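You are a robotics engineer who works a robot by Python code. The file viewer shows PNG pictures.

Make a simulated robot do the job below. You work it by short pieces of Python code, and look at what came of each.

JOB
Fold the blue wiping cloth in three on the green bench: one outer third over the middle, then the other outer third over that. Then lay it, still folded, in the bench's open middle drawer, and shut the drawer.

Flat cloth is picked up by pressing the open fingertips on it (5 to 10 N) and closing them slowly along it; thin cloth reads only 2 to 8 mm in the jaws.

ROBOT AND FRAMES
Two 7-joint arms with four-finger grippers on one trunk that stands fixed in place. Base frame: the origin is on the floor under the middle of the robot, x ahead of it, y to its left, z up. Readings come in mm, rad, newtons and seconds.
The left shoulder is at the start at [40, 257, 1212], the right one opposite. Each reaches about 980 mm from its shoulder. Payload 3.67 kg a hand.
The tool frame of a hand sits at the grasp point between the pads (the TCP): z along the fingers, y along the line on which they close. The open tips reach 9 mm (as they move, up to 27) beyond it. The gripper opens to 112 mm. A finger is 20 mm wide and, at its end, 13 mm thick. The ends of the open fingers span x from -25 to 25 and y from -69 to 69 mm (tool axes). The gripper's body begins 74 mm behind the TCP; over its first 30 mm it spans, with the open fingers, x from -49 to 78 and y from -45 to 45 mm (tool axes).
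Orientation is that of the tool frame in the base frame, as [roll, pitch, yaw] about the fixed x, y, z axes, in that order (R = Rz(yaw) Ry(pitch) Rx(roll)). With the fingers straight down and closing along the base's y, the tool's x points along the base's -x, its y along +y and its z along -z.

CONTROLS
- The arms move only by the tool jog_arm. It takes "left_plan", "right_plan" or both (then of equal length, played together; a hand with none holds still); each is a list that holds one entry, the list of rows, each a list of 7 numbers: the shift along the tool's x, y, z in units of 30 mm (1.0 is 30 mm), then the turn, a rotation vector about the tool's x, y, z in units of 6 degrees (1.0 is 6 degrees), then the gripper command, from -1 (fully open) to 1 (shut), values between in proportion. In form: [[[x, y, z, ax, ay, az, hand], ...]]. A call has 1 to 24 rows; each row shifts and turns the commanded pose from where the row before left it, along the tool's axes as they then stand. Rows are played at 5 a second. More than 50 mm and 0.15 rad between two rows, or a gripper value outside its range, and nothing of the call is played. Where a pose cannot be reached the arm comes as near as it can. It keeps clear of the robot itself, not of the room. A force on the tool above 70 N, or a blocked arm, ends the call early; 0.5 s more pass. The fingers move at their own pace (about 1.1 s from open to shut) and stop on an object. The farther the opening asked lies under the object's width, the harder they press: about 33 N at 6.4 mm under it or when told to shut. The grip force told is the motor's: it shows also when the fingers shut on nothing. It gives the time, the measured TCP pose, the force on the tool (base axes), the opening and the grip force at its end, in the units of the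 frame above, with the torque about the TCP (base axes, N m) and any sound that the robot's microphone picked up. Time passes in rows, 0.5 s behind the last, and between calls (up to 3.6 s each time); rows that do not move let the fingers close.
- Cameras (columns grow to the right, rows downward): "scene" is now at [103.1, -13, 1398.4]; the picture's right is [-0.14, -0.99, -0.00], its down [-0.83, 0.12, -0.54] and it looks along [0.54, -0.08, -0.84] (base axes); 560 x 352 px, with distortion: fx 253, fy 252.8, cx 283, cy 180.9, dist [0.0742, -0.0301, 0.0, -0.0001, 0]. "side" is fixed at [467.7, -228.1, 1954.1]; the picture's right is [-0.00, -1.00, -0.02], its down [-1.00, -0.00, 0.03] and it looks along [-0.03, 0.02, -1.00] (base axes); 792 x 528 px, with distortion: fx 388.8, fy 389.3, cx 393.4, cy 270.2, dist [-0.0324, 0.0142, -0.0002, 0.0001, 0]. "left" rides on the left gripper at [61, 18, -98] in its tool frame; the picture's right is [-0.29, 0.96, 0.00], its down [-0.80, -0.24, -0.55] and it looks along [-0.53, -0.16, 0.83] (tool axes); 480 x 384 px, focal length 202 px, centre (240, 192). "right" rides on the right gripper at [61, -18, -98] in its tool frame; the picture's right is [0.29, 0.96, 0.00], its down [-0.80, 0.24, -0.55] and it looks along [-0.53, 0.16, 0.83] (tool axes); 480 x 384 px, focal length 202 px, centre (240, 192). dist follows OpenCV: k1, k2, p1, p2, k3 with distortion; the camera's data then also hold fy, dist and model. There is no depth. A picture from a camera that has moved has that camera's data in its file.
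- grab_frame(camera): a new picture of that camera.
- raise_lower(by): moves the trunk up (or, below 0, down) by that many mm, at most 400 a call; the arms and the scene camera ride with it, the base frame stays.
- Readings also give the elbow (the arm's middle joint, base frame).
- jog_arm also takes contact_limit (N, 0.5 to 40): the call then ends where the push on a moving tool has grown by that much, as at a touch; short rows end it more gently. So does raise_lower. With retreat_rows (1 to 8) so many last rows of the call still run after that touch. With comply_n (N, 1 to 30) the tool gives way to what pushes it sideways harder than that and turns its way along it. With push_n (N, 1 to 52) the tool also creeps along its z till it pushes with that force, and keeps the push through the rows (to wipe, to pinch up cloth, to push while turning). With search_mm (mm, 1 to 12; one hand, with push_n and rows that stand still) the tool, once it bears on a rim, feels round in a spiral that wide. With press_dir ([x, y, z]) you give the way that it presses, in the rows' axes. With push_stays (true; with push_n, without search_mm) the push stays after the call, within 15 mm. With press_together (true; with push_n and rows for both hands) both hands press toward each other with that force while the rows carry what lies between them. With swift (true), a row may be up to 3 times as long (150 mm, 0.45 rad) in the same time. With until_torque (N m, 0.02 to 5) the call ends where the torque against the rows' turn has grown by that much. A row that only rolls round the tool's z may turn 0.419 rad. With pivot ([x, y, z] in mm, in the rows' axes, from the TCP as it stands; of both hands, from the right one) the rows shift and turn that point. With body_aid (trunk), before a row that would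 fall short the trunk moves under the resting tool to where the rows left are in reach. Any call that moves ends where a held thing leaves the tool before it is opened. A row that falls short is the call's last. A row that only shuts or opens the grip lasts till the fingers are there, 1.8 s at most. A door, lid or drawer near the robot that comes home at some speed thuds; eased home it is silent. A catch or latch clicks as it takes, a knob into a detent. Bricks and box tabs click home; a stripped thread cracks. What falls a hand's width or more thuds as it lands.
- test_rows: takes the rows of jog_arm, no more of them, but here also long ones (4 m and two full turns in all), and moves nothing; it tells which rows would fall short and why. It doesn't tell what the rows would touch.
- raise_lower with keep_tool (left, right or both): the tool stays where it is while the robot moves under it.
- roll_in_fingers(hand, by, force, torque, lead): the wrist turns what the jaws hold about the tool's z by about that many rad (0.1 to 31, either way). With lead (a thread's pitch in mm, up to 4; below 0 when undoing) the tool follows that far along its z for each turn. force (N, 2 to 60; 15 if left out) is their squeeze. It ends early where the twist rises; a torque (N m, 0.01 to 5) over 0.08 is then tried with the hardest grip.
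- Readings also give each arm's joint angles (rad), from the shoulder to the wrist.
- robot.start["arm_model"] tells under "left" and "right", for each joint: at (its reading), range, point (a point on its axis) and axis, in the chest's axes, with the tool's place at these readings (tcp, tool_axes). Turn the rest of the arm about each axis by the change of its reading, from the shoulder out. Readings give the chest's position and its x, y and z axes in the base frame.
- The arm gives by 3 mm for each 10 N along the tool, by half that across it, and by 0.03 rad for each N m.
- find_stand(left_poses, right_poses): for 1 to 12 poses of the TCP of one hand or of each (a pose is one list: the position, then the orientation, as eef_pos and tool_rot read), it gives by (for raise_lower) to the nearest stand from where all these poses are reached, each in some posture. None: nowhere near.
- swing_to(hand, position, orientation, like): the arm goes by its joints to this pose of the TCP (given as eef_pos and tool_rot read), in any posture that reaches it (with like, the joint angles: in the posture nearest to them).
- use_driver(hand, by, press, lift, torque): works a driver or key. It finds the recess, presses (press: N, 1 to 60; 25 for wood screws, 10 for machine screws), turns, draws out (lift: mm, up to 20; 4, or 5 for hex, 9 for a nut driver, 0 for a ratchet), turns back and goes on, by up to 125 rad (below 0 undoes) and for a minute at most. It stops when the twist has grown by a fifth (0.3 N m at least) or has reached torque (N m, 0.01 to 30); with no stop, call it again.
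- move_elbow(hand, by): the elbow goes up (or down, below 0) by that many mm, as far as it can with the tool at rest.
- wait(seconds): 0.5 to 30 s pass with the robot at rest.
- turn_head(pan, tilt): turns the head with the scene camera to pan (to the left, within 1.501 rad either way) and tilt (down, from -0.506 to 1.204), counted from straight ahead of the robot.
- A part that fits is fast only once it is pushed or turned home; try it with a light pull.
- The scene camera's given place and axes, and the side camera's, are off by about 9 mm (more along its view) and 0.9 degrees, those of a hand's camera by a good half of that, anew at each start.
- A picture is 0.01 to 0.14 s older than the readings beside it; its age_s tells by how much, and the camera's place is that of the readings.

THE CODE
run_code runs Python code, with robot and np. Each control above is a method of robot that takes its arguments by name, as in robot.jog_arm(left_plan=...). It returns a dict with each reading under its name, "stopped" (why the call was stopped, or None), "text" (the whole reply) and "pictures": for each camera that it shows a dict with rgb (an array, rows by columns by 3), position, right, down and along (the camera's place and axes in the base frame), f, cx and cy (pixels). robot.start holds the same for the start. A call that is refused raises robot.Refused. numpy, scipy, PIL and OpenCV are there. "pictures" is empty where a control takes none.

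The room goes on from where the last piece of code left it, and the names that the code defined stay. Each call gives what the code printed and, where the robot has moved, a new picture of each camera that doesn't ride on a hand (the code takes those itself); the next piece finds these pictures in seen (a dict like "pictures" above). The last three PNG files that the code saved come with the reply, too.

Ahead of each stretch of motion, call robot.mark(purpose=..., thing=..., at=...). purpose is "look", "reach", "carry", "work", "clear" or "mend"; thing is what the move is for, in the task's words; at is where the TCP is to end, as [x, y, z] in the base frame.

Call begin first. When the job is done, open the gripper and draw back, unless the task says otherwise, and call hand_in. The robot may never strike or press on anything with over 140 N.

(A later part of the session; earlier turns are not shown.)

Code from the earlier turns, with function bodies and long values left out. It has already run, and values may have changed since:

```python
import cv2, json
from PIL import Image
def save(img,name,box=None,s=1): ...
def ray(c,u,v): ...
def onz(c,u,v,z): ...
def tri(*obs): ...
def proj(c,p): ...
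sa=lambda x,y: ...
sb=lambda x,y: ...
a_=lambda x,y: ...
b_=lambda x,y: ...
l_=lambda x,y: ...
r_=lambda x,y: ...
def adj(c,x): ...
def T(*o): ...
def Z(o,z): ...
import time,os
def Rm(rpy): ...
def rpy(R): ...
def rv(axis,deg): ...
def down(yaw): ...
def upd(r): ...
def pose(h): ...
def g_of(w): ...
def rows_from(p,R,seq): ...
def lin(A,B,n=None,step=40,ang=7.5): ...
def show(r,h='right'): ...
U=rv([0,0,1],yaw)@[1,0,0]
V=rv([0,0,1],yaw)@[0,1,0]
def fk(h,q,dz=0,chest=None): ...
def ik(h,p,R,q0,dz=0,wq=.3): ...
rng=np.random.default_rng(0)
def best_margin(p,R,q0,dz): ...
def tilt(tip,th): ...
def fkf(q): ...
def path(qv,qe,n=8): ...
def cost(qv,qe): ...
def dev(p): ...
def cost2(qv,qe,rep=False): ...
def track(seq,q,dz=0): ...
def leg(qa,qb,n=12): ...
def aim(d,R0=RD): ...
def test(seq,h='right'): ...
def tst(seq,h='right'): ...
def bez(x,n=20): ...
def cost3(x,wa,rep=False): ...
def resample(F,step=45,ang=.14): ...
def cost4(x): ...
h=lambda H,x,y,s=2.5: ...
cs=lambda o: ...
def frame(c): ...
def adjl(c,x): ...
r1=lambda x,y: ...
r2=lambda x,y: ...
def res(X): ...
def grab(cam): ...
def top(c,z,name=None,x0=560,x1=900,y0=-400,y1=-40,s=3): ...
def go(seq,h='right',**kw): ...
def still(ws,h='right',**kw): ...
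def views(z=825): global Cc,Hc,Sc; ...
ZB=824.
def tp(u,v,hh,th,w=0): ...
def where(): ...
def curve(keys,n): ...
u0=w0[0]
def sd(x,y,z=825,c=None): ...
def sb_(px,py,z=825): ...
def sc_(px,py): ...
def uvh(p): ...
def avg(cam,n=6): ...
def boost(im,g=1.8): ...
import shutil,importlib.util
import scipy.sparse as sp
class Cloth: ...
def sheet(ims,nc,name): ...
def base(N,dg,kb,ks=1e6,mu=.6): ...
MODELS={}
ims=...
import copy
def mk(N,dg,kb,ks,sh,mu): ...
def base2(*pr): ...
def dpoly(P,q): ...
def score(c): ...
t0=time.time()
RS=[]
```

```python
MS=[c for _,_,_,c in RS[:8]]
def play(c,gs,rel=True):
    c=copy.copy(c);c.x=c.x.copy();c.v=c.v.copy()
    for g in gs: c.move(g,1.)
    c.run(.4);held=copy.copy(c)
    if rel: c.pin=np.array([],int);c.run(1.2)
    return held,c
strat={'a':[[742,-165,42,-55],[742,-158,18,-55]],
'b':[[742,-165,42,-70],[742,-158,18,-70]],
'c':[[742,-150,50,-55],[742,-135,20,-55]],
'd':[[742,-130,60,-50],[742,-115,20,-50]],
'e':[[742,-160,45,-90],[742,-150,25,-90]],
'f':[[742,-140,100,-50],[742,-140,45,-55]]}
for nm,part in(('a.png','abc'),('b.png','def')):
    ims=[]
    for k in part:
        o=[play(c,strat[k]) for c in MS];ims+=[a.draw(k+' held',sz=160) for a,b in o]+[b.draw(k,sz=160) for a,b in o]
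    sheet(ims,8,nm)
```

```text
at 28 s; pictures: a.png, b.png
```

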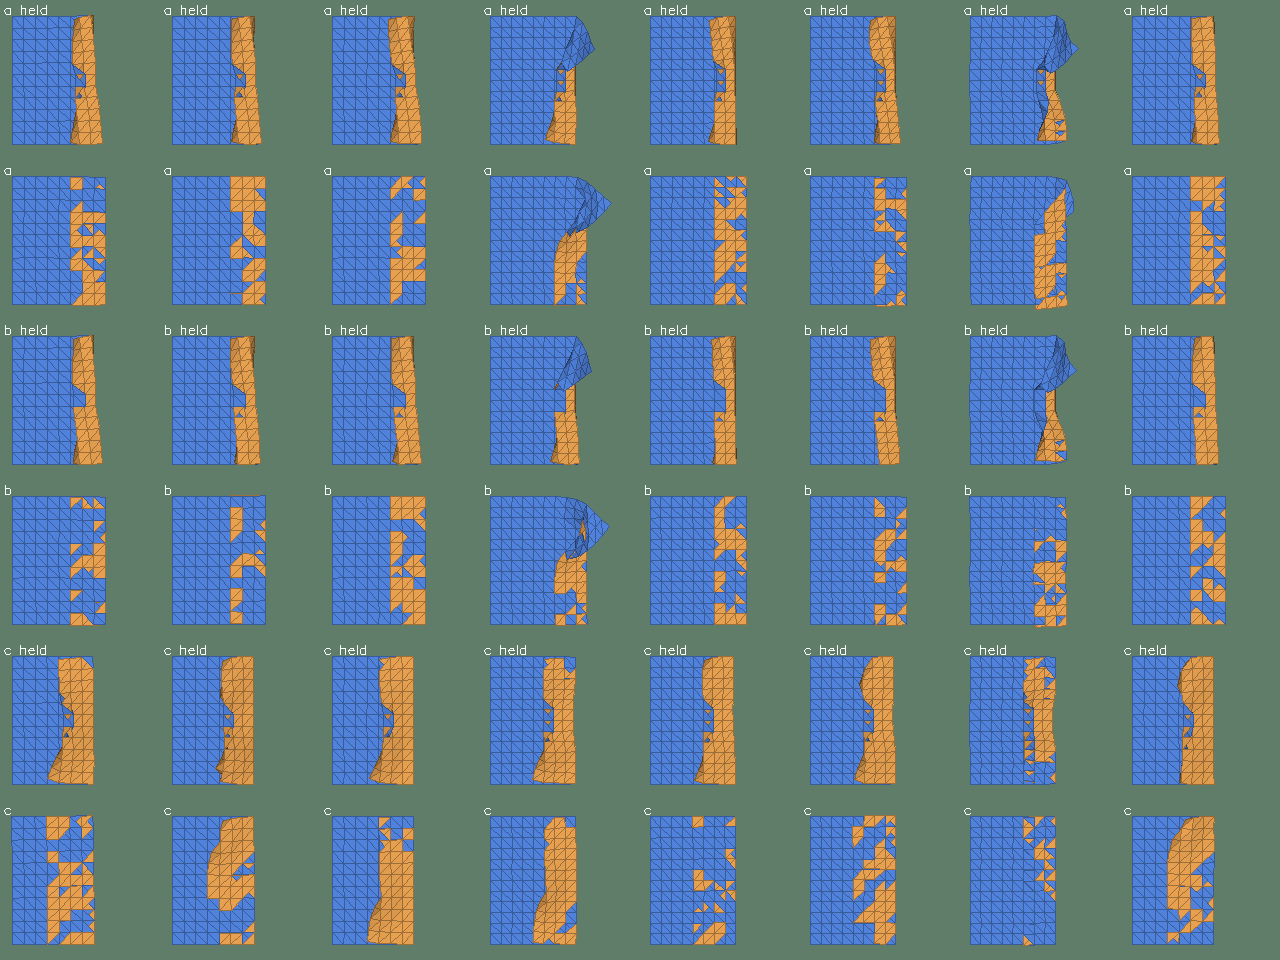

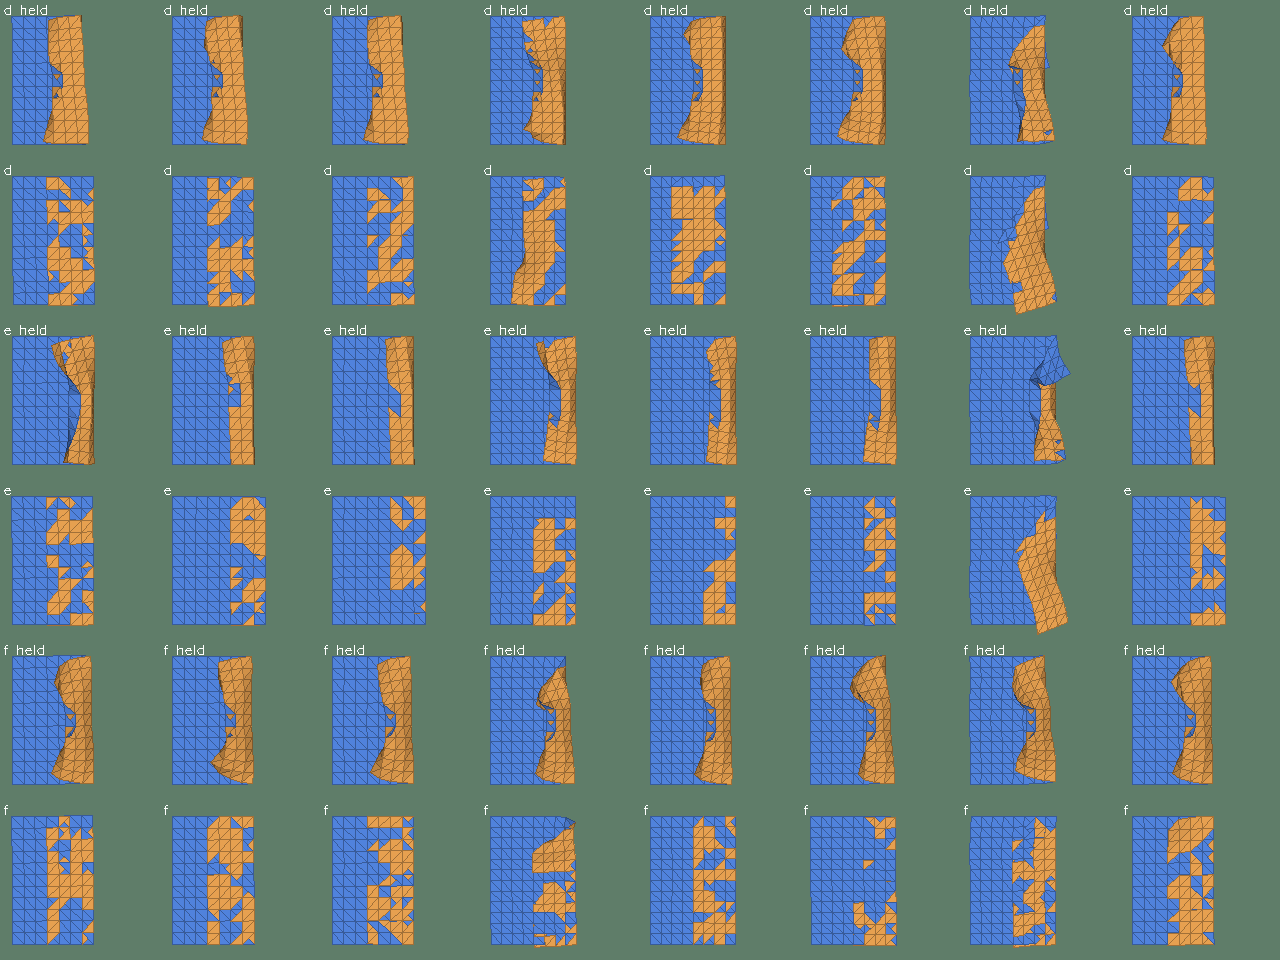

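```python
def cross(a,b): return a[:,[1,2,0]]*b[:,[2,0,1]]-a[:,[2,0,1]]*b[:,[1,2,0]]
def geom(x,Tt,vi,ti):
    A=x[Tt[ti,0]];e1=x[Tt[ti,1]]-A;e2=x[Tt[ti,2]]-A;p=x[vi]-A;n=cross(e1,e2);n2=(n*n).sum(1)+1e-9
    b1=(cross(p,e2)*n).sum(1)/n2;b2=(cross(e1,p)*n).sum(1)/n2;n=n/np.sqrt(n2)[:,None]
    return np.stack([1-b1-b2,b1,b2],1),n,(p*n).sum(1)
def run2(s,Tm,target=None):
    n=max(1,int(Tm/s.dt));x,v,dt=s.x,s.v,s.dt;pin=s.pin;TH=3.;nv=len(x)
    if not hasattr(s,'ok'):
        s.ok=np.ones((nv,len(s.T)),bool)
        for k in range(3): s.ok[s.T[:,k],np.arange(len(s.T))]=False
        s.sg=np.zeros(s.ok.shape)
    if len(pin): vp=((x[pin] if target is None else target)-x[pin])/(n*dt)
    kc=.12/dt**2
    for k in range(n):
        if k%4==0:
            cen=x[s.T].mean(1);d2=(x*x).sum(1)[:,None]+(cen*cen).sum(1)-2*x@cen.T
            vi,ti=np.nonzero((d2<(s.a*.85)**2)&s.ok);b,nn,dd=geom(x,s.T,vi,ti)
            m=(b.min(1)>-.12)&(abs(dd)<9);vi,ti,b,nn,dd=vi[m],ti[m],b[m],nn[m],dd[m]
            sg=s.sg[vi,ti];sg=np.where(sg==0,np.sign(dd),sg);s.sg=np.zeros(s.ok.shape);s.sg[vi,ti]=sg;nn=nn*sg[:,None]
            J=np.zeros((len(vi),nv));ar=np.arange(len(vi));J[ar,vi]=1
            for q in range(3): J[ar,s.T[ti,q]]-=b[:,q]
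            wt=1/np.bincount(vi,minlength=nv)[vi]
        d=s.D@(x+.3*dt*v);l=np.sqrt((d*d).sum(1));f=-(s.Dt@(d*(s.ks*(1-s.l0/l))[:,None]))-s.Q@x
        if len(vi):
            vr=J@v;vn=(vr*nn).sum(1);fn=np.maximum(0,TH-((J@x)*nn).sum(1)-dt*vn)*kc*wt;vt=vr-vn[:,None]*nn
            f+=J.T@(fn[:,None]*nn-vt*np.minimum(.15*wt/dt,s.mu*fn/(np.sqrt((vt*vt).sum(1))+1e-9))[:,None])
        f[:,2]-=9810;v=(v+dt*f)*(1-6*dt)
        dz=np.maximum(0,-x[:,2]/dt-v[:,2]);v[:,2]+=dz
        v[:,:2]*=np.maximum(0,1-s.mu*dz/(np.hypot(v[:,0],v[:,1])+1e-9))[:,None]
        if len(pin): v[pin]=vp
        x=x+dt*v
    s.x,s.v=x,v
Cloth.run=run2
t0=time.time();RS2=[]
prs=[pr for _,pr,_,_ in RS[:14]]
while time.time()-t0<100:
    pr=prs.pop() if prs else (int(rng.choice([9,10,11,12])),rng.choice(list('BBBBAX')),10**rng.uniform(5.1,5.85),10**rng.uniform(4.7,5.7),10**rng.uniform(-1.5,0),rng.uniform(.3,1))
    c=base2(*pr)
    if np.isfinite(c.x).all(): sc=score(c);RS2.append((np.linalg.norm(sc),pr,sc,c))
RS2.sort(key=lambda a:a[0]);print(len(RS2))
for f,pr,sc,c in RS2[:10]: print(round(f),pr[:2],np.array(pr[2:]).round(3),sc.round(0))
MS=[c for _,_,_,c in RS2[:8]]
```

```text
286
33 (11, np.str_('B')) [398276.869 211388.051      0.18       0.418] [13. 22. 11.  3.  9. 14.]
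33 (11, np.str_('B')) [418732.379 115195.761      0.508      0.341] [14. 20. 11.  4.  6. 18.]
33 (11, np.str_('B')) [399697.224 194346.311      0.102      0.426] [12. 20. 12.  6. 13. 13.]
34 (12, np.str_('B')) [348913.969  97164.576      0.973      0.311] [16. 24. 13.  4.  7. 12.]
34 (11, np.str_('B')) [392852.405 258703.479      0.31       0.546] [14. 24. 10.  5.  6. 16.]
34 (11, np.str_('B')) [367021.291 302811.376      0.182      0.993] [14. 25. 11.  5. 10. 11.]
35 (11, np.str_('B')) [353534.229  98405.141      0.245      0.931] [14. 20. 13.  6. 15. 13.]
35 (11, np.str_('B')) [460224.053 231122.385      0.043      0.771] [11. 19. 14. 10. 14. 16.]
35 (11, np.str_('B')) [349400.447  59924.621      0.82       0.308] [15. 22. 12.  7. 14. 13.]
35 (11, np.str_('B')) [433519.823  69130.853      0.393      0.386] [14. 20. 13.  9. 11. 18.]
at 28 s; pictures: none, as the robot has not moved
```

```python
t0=time.time()
for nm,part in(('a.png','abc'),('b.png','def')):
    ims=[]
    for k in part:
        o=[play(c,strat[k]) for c in MS];ims+=[a.draw(k+' held',sz=160) for a,b in o]+[b.draw(k,sz=160) for a,b in o]
    sheet(ims,8,nm)
print(time.time()-t0)
```

```text
22.6501681804657
at 28 s; pictures: a.png, b.png
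```

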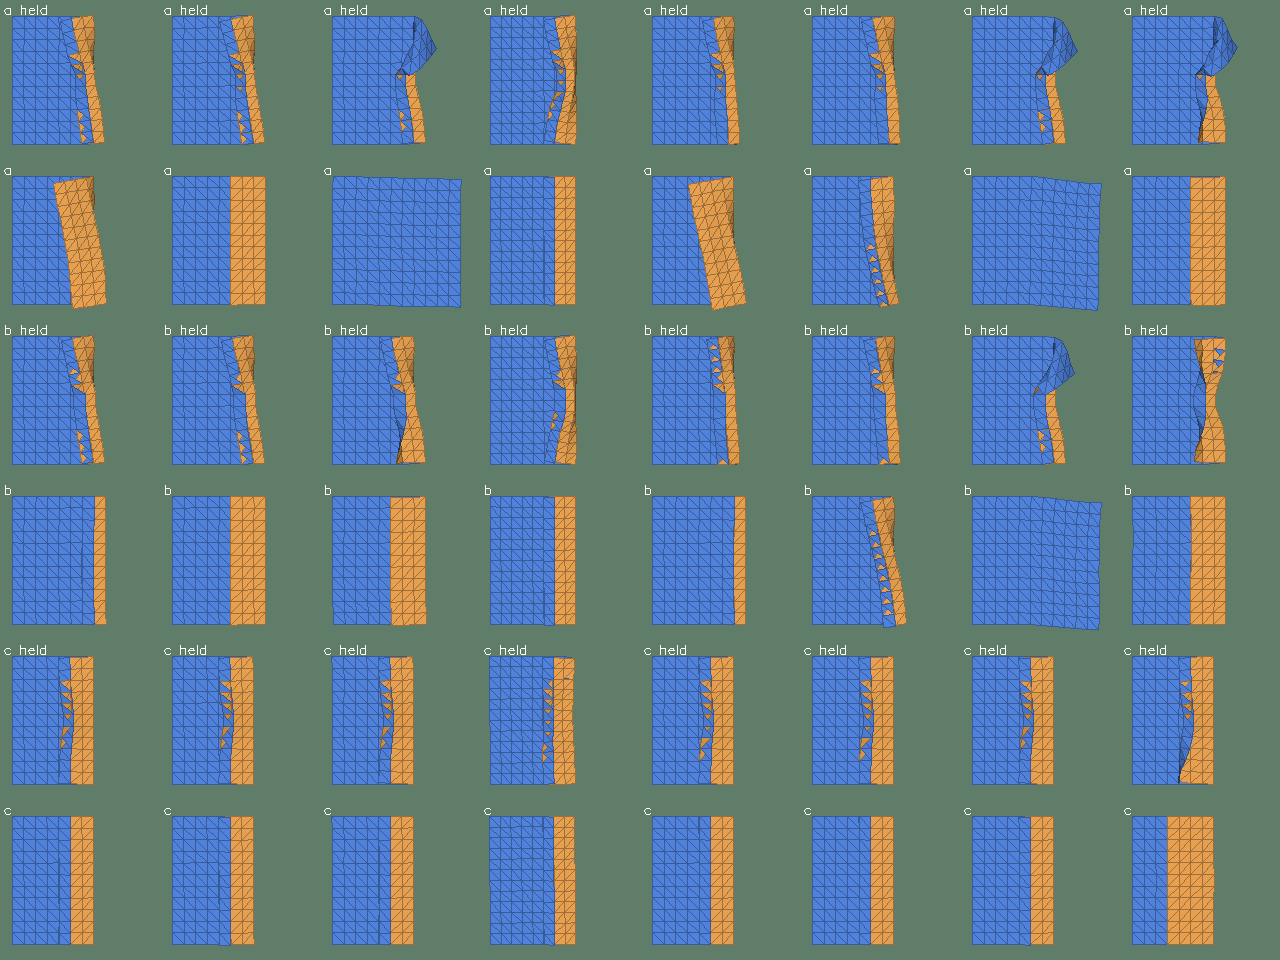

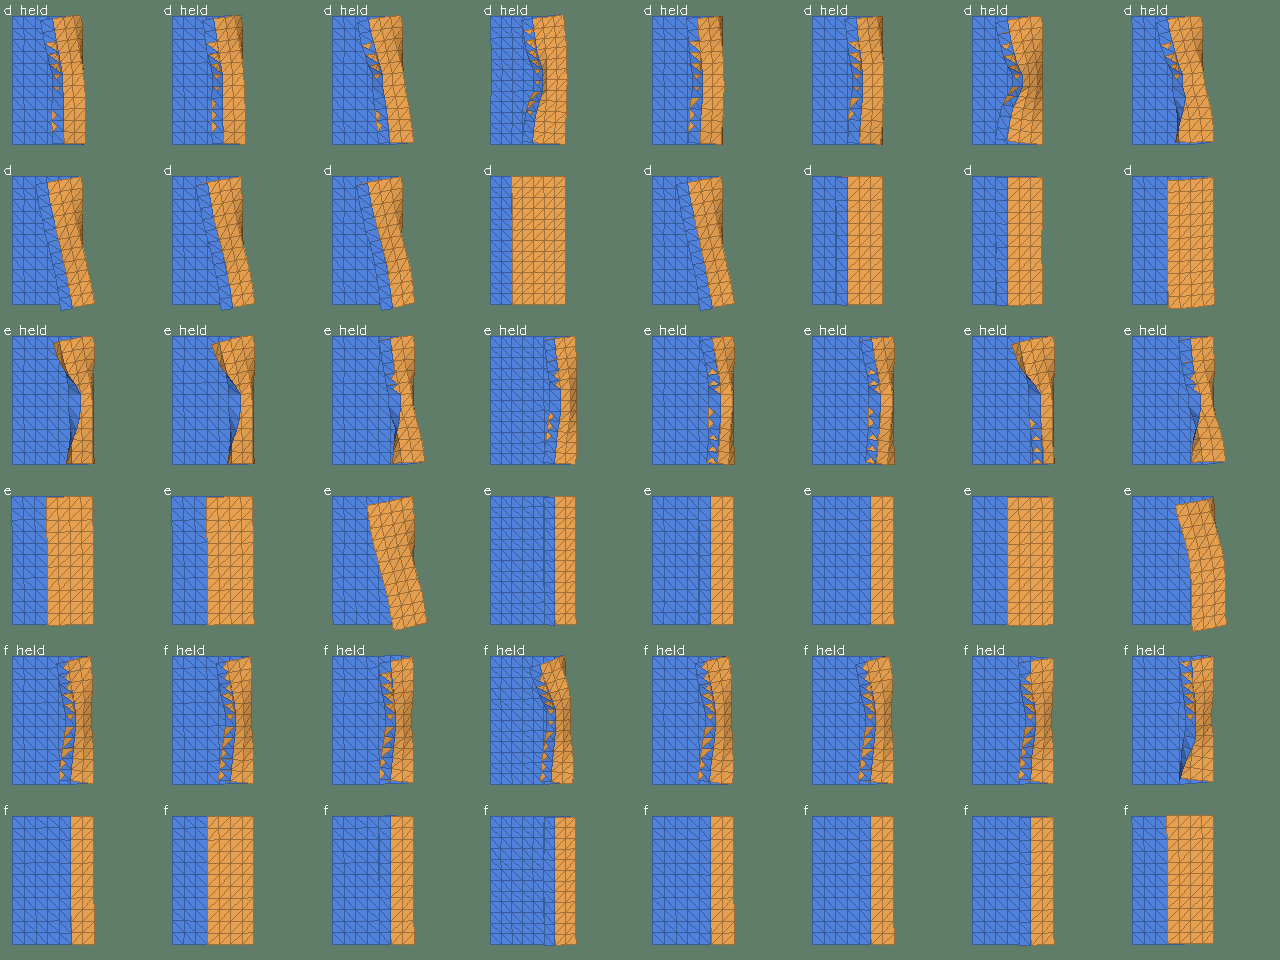

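```python
for v_,th in((-160,-60),(-160,-68),(-150,-60),(-140,-55),(-140,-60),(-125,-50),(-125,-55)):
    print(v_,th,tst(curve([(u0,v_,48,th)],6))[:150])
sq=curve([(u0,-156,50,-58)],7)
if tst(sq).startswith('every'):
    go(sq);print(where());views()
```

```text
-160 -60 every row is in reach
-160 -68 every row is in reach
-150 -60 every row is in reach
-140 -55 every row is in reach
-140 -60 every row is in reach
-125 -50 every row is in reach
-125 -55 every row is in reach
stopped: None t 30.2
  eef_pos [721.6, -220.0, 889.9]
  tool_rot [-2.128, 0.002, 3.027]
  ft_force [0.5, 0.4, 0.0]
  wrist_torque [0.11, 0.0, 0.0]
  opening 4.7
  gripper_force 32.8
  elbow [391.4, -223.1, 1067.8]
  joint angles [1.721, -0.012, -2.098, 0.648, 1.272, -2.012, 0.571]
  | right joints allow a turn about the tool's z of: [2.443, -3.491]
  | trunk travel left (down, up): [-153.0, 361.0]
  | chest position: [6.3, 1.5, 1031.1]
[ 742.691 -155.079   52.151  -58.074]
at 30 s; pictures: scene, side, a.png, b.png, c.png
```

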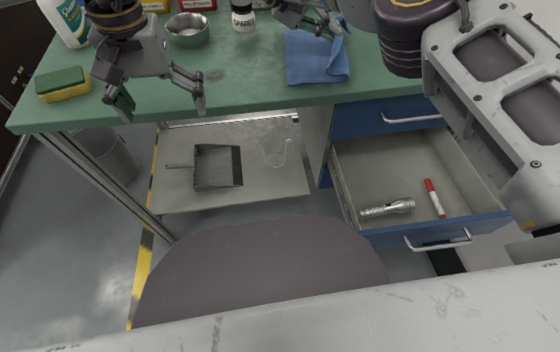

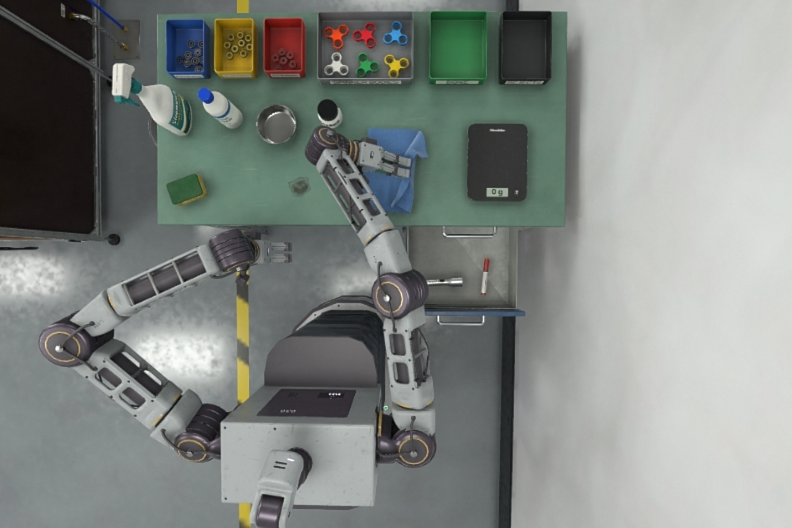

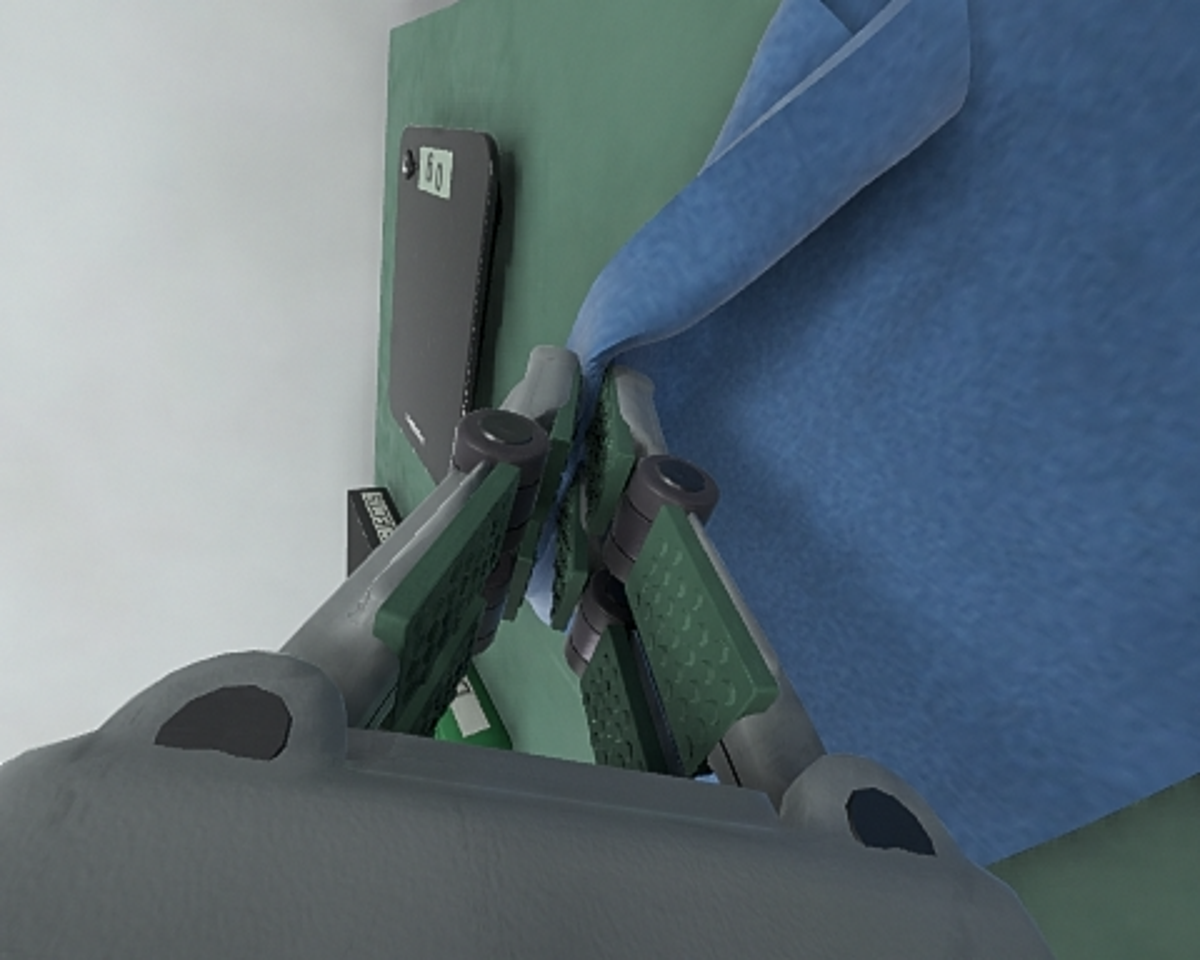

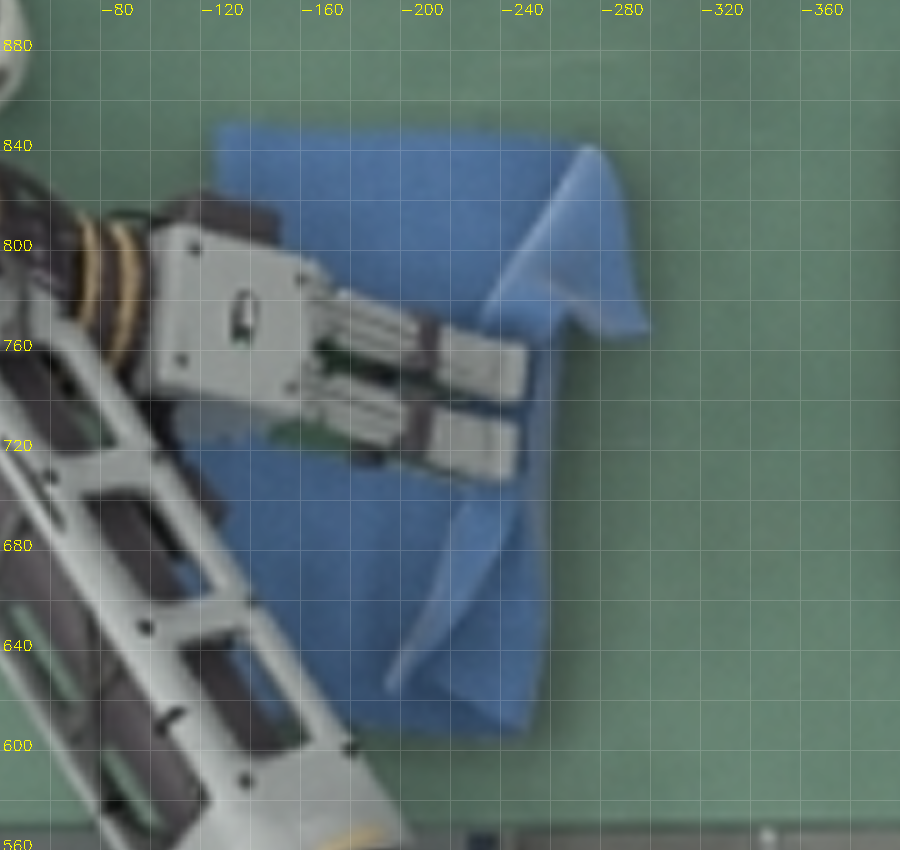

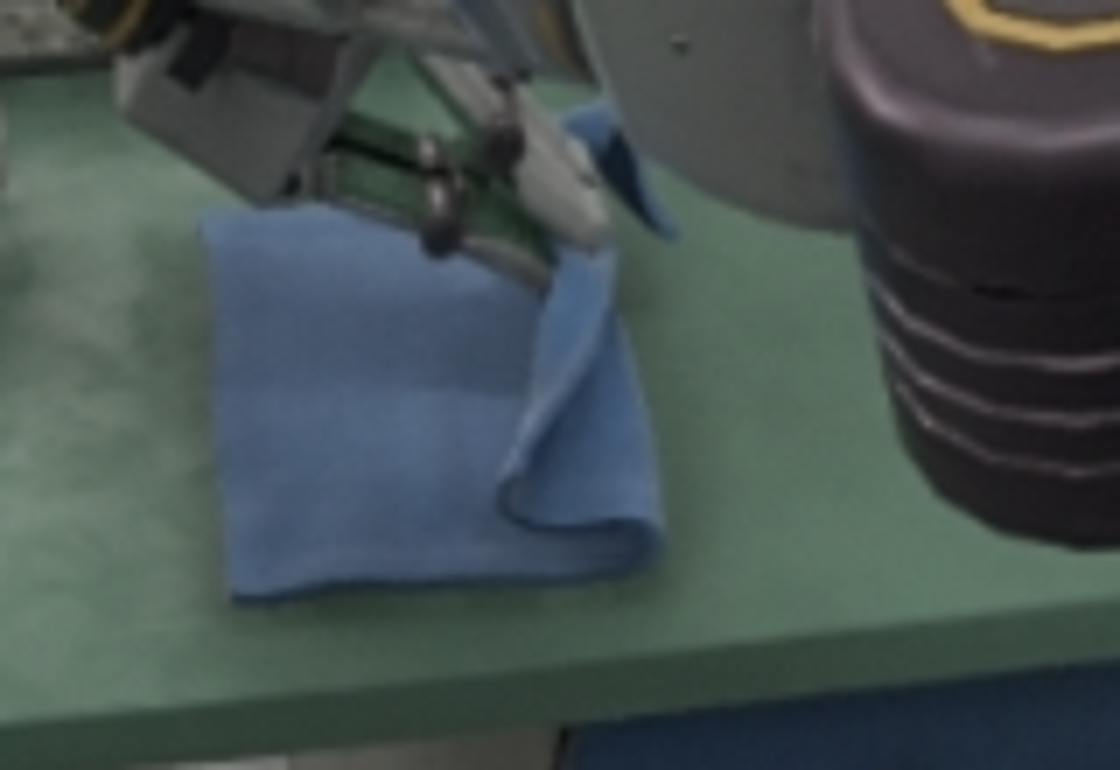

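```python
O3={}
for k,a,b in(('nc',(390,690),(512,472)),('nf',(528,725),(662,540)),('fc',(648,332),(676,238)),('fcrest',(590,145),(605,105))):
    t=tri(sb_(*a),sc_(*b));O3[k]=uvh(t[0]);print(k,t,O3[k])
print(uvh(tri(sc_(500,500),h(Hc,968,90))[0]))
import inspect
def hinges(s):
    E={}
    for t in s.T:
        for k in range(3): E[(t[k],t[(k+1)%3])]=t[(k+2)%3]
    Hh=np.array([(E[(a,b)],E[(b,a)],a,b) for (a,b) in E if a<b and (b,a) in E]);s.H=Hh;m=len(Hh)
    s.HS=sp.csr_matrix((np.ones(4*m),(Hh.T.ravel(),np.arange(4*m))),(len(s.x),4*m))
    s.hw=((s.x0[Hh[:,2]]-s.x0[Hh[:,3]])**2).sum(1)/s.a**2
class Dih:
    def __init__(s,c,kb): hinges(c);s.H,s.HS,s.k=c.H,c.HS,c.hw*kb
    def __matmul__(s,x):
        x1,x2,x3,x4=x[s.H.T];E=x4-x3;a=x1-x3;b=x2-x3;N1=cross(E,a);N2=cross(b,E);e2=(E*E).sum(1);e=np.sqrt(e2)
        th=np.arctan2(-(N1*b).sum(1)*e,(N1*N2).sum(1));q=-s.k*th*e
        u1=N1*(q/((N1*N1).sum(1)+1e3))[:,None];u2=N2*(q/((N2*N2).sum(1)+1e3))[:,None]
        u4=-u1*((a*E).sum(1)/e2)[:,None]-u2*((b*E).sum(1)/e2)[:,None]
        return s.HS@np.concatenate([u1,u2,-u1-u2-u4,u4])
c=mk(10,'B',1e5,1e5,1,.5);xx=c.x.copy();xx[:,2]=rng.normal(size=len(xx))*.1;print((c.Q@xx)[:4,2],(Dih(c,1e5)@xx)[:4,2])
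def base3(N,dg,kb,ks,sh,mu,dih):
    c=mk(N,dg,kb,ks,sh,mu)
    if dih: c.Q=Dih(c,kb);c.dt*=.85
    ii={9:[4,5],10:[4,5,6],11:[5,6],12:[5,6,7],13:[5,6,7,8],14:[6,7,8]}[N]
    c.pinch(ii,[N-2,N-1,N]);c.s1=c.x.copy();c.move([742,-212,22,-10],.8);c.move([742,-180,56,-35],1.2);c.run(.5);sc=score(c)
    if not np.linalg.norm(sc)<70: return None,None
    c.move([742,-155,52,-58],1.2);c.run(.5);x,I=c.x,c.idx
    return c,np.r_[sc,np.linalg.norm(x[I[0,-1]]-O3['nc']),dpoly(x[I[0]],O3['nf']),np.linalg.norm(x[I[-1,-1]]-O3['fc'])]
RS3=[]
def search(Tm):
    t0=time.time();n=0
    while time.time()-t0<Tm:
        dih=rng.random()<.8;n+=1
        pr=(int(rng.choice([9,10,11,12,13,14])),str(rng.choice(list('BBBBA'))),10**rng.uniform(4.8,5.7) if dih else 10**rng.uniform(5.2,5.8),10**rng.uniform(4.7,5.6),10**rng.uniform(-1.7,0),rng.uniform(.3,1),dih)
        c,sc=base3(*pr)
        if c is not None and np.isfinite(sc).all(): RS3.append((np.linalg.norm(sc),pr,sc,c))
    RS3.sort(key=lambda a:a[0]);print(n,len(RS3))
    for f,pr,sc,c in RS3[:12]: print(round(f),pr[:2],np.array(pr[2:]).round(3),sc.round(0))
    sheet(sum([[c.draw(sz=200),c.draw('',Cc,sz=200)] for _,_,_,c in RS3[:12]],[]),6,'a.png')
search(200)
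```

```text
nc (array([ 619.5, -197.3,  856.2]), [0.5, 0.5]) [ 639. -123.   32.]
nf (array([ 609. , -251.3,  832. ]), [0.3, 0.3]) [ 634. -177.    8.]
fc (array([ 761.3, -297.7,  847.4]), [0.1, 0.1]) [ 791. -205.   23.]
fcrest (array([ 826.5, -278.9,  865.5]), [5.1, 5.1]) [ 854. -179.   42.]
[ 649. -122.   14.]
[-125.859  257.253   40.37     2.068] [-125.475  256.449   40.248    2.062]
259 103
49 (11, 'B') [255745.406  86737.074      0.69       0.804      1.   ] [15. 24. 11.  5. 16. 11. 22. 13. 23.]
51 (9, 'B') [201334.727  68747.364      0.18       0.517      1.   ] [12. 27. 11.  4. 19. 15. 26. 11. 14.]
51 (14, 'B') [320157.991 248769.242      0.082      0.945      1.   ] [18. 26. 11. 10. 15. 14. 17. 10. 24.]
52 (11, 'B') [342246.947 298962.569      0.039      0.763      0.   ] [12. 20. 13.  8. 17. 13. 28. 13. 24.]
53 (14, 'B') [353323.17  190844.541      0.493      0.543      0.   ] [19. 22. 12.  3. 14. 10. 26. 17. 22.]
53 (13, 'B') [173969.972 210311.797      0.168      0.443      1.   ] [16. 30. 10.  2. 16. 16.  9. 16. 27.]
55 (14, 'B') [372222.921  94566.781      0.296      0.935      1.   ] [20. 28. 12. 12. 13. 17. 23. 11. 22.]
57 (14, 'B') [382296.691 121417.278      0.142      0.874      1.   ] [19. 29. 12. 14. 14. 18. 22. 11. 23.]
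58 (14, 'B') [401185.972 119625.57       0.139      0.751      1.   ] [18. 28. 12. 15. 14. 18. 25. 11. 23.]
58 (9, 'B') [184938.245 173560.554      0.031      0.389      1.   ] [10. 25. 14. 12. 23. 19. 24.  5. 28.]
58 (12, 'B') [262270.436 268599.619      0.024      0.593      0.   ] [13. 28. 14. 14. 17. 13. 31. 11. 23.]
59 (14, 'B') [294024.299  72655.173      0.948      0.866      1.   ] [21. 38. 12. 11. 14. 16. 16. 12. 23.]
at 30 s; pictures: a.png
```

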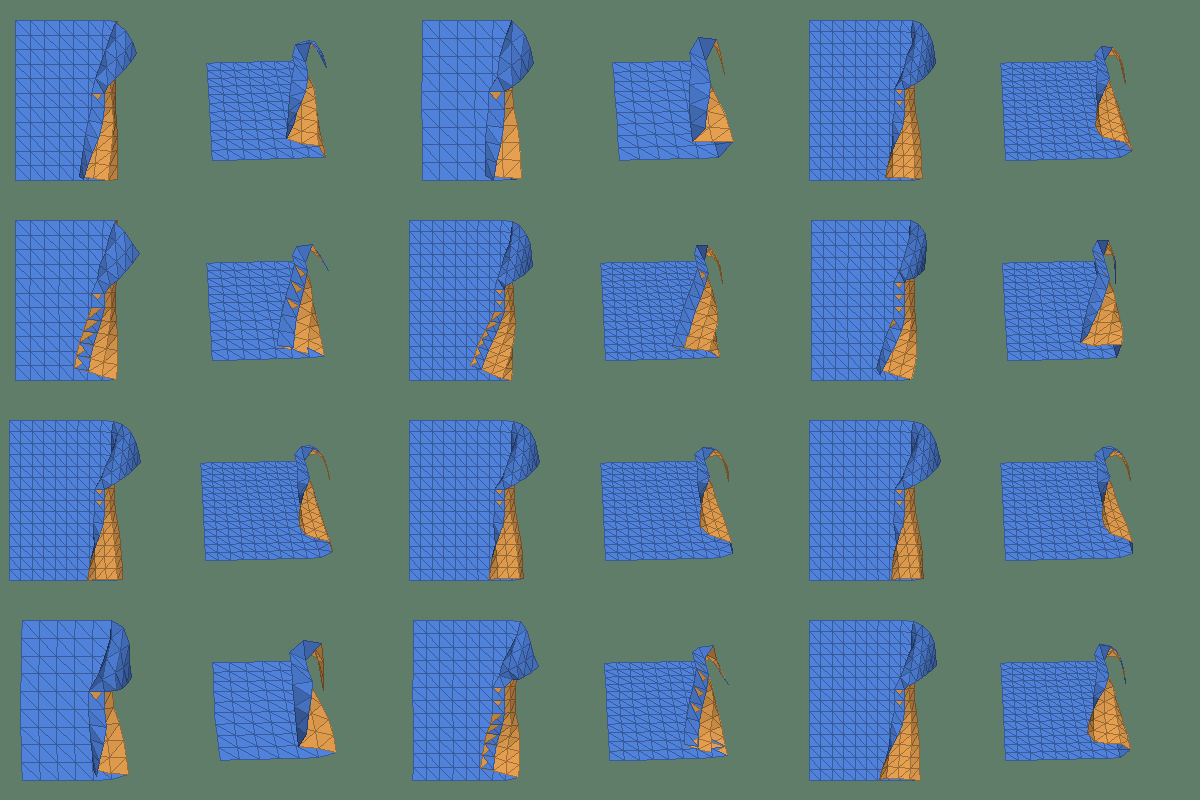

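```python
MS=[RS3[i][3] for i in(0,1,2,3,4,5,6,9)]
strat={'low':[[742,-150,20,-65]],'lowlow':[[742,-148,9,-60]],'left':[[742,-128,30,-58]],'left2':[[742,-110,30,-55]],
'roll+':[[742,-148,35,-60,0,25]],'roll-':[[742,-148,35,-60,0,-25]],'pit+':[[742,-148,30,-60,20,0]],'pit-':[[742,-148,30,-60,-20,0]],'u-':[[722,-148,30,-65]],'u+':[[762,-148,30,-55]],'tilt':[[742,-152,40,-80]]}
ims=[];t0=time.time()
for k in strat:
    o=[play(c,strat[k]) for c in MS];ims+=[a.draw(k+' held',sz=150) for a,b in o]+[b.draw(k,sz=150) for a,b in o]
sheet(ims[:64],8,'a.png');sheet(ims[64:128],8,'b.png');sheet(ims[128:],8,'c.png');print(time.time()-t0)
```

```text
56.70051169395447
at 30 s; pictures: a.png, b.png, c.png
```

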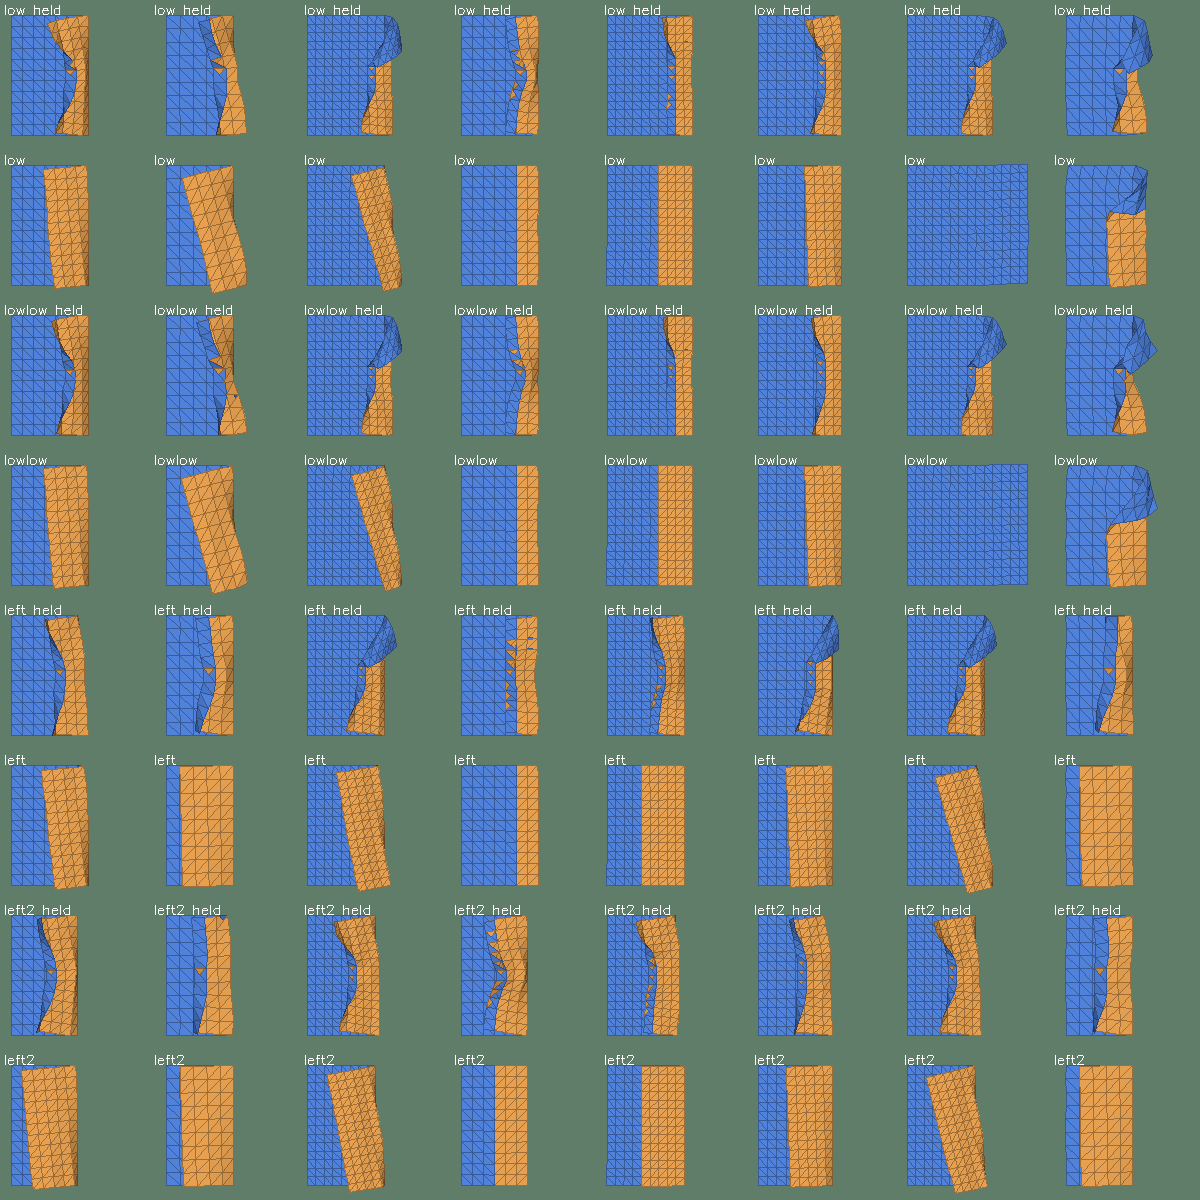

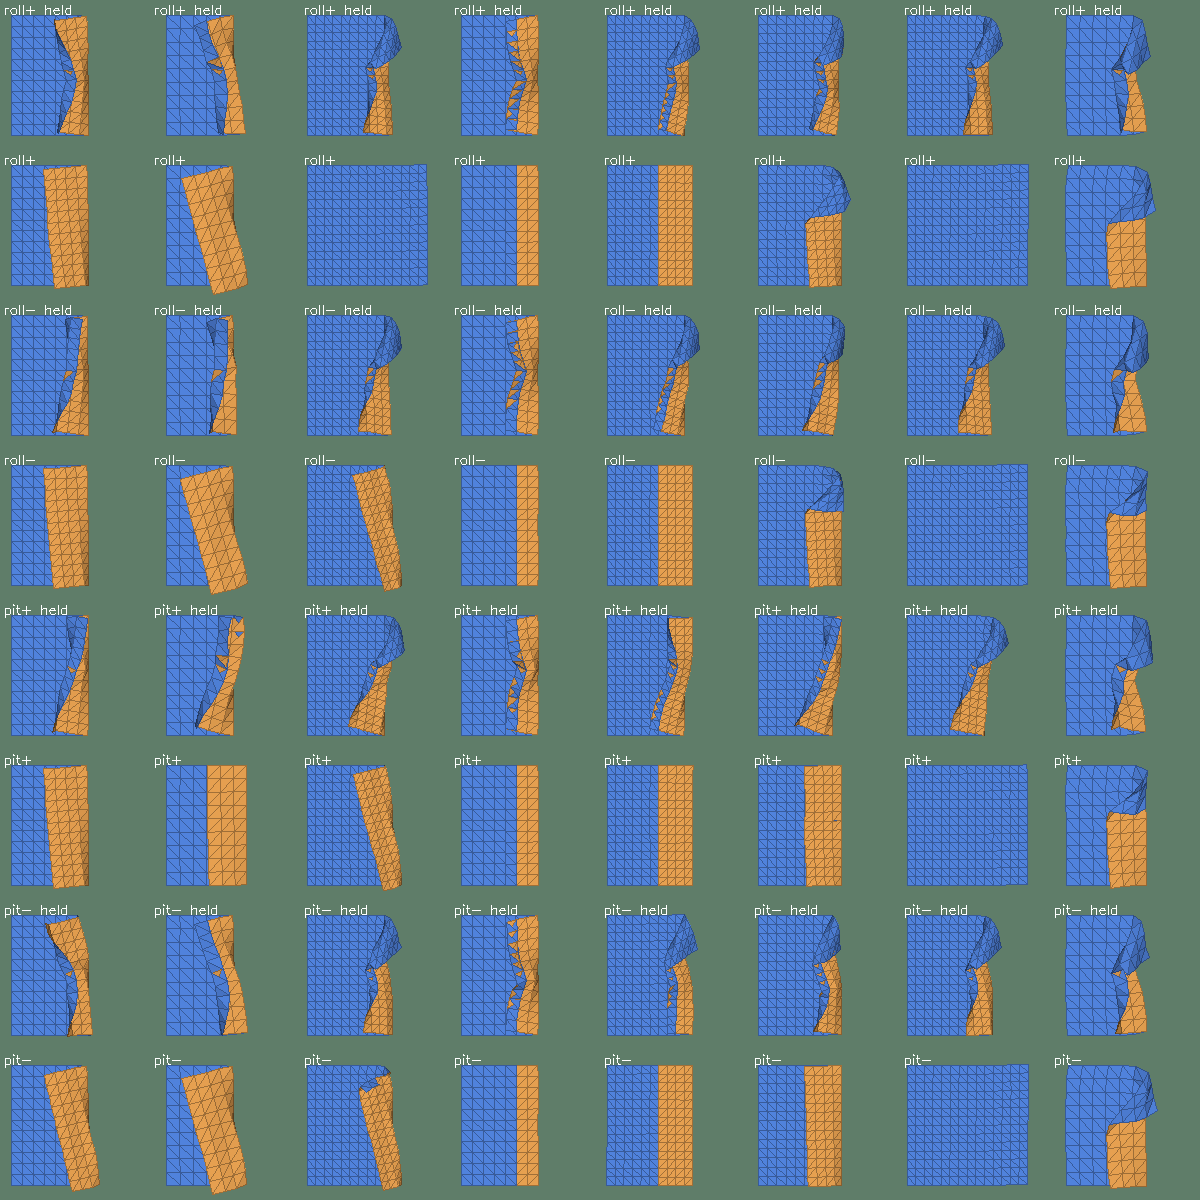

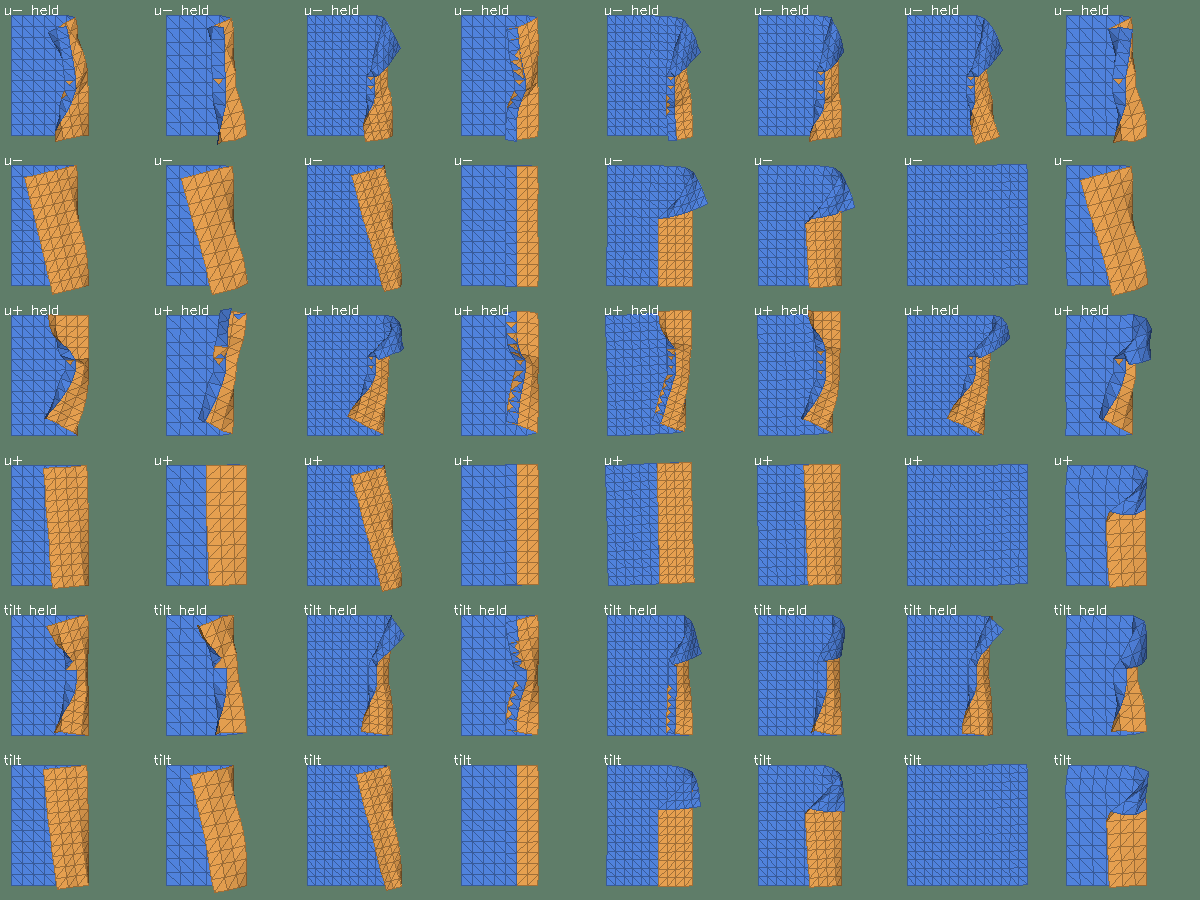

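```python
sq=curve([(u0,-148,38,-61),(u0,-145,20,-62)],6)
t=tst(sq);print(t)
if t.startswith('every'):
    go(sq);print(where());views()
```

```text
every row is in reach
stopped: None t 32.2
  eef_pos [723.7, -208.8, 858.0]
  tool_rot [-2.062, -0.004, 3.02]
  ft_force [0.4, 0.7, 0.4]
  wrist_torque [0.09, -0.01, -0.01]
  opening 4.7
  gripper_force 33.0
  elbow [384.7, -191.2, 1033.1]
  joint angles [1.62, -0.117, -2.135, 0.476, 1.218, -2.004, 0.531]
  | right joints allow a turn about the tool's z of: [2.443, -3.491]
  | trunk travel left (down, up): [-153.0, 361.0]
  | chest position: [5.9, 1.6, 1030.2]
[ 743.216 -144.568   21.736  -61.856]
at 32 s; pictures: scene, side, a.png, b.png, c.png
```

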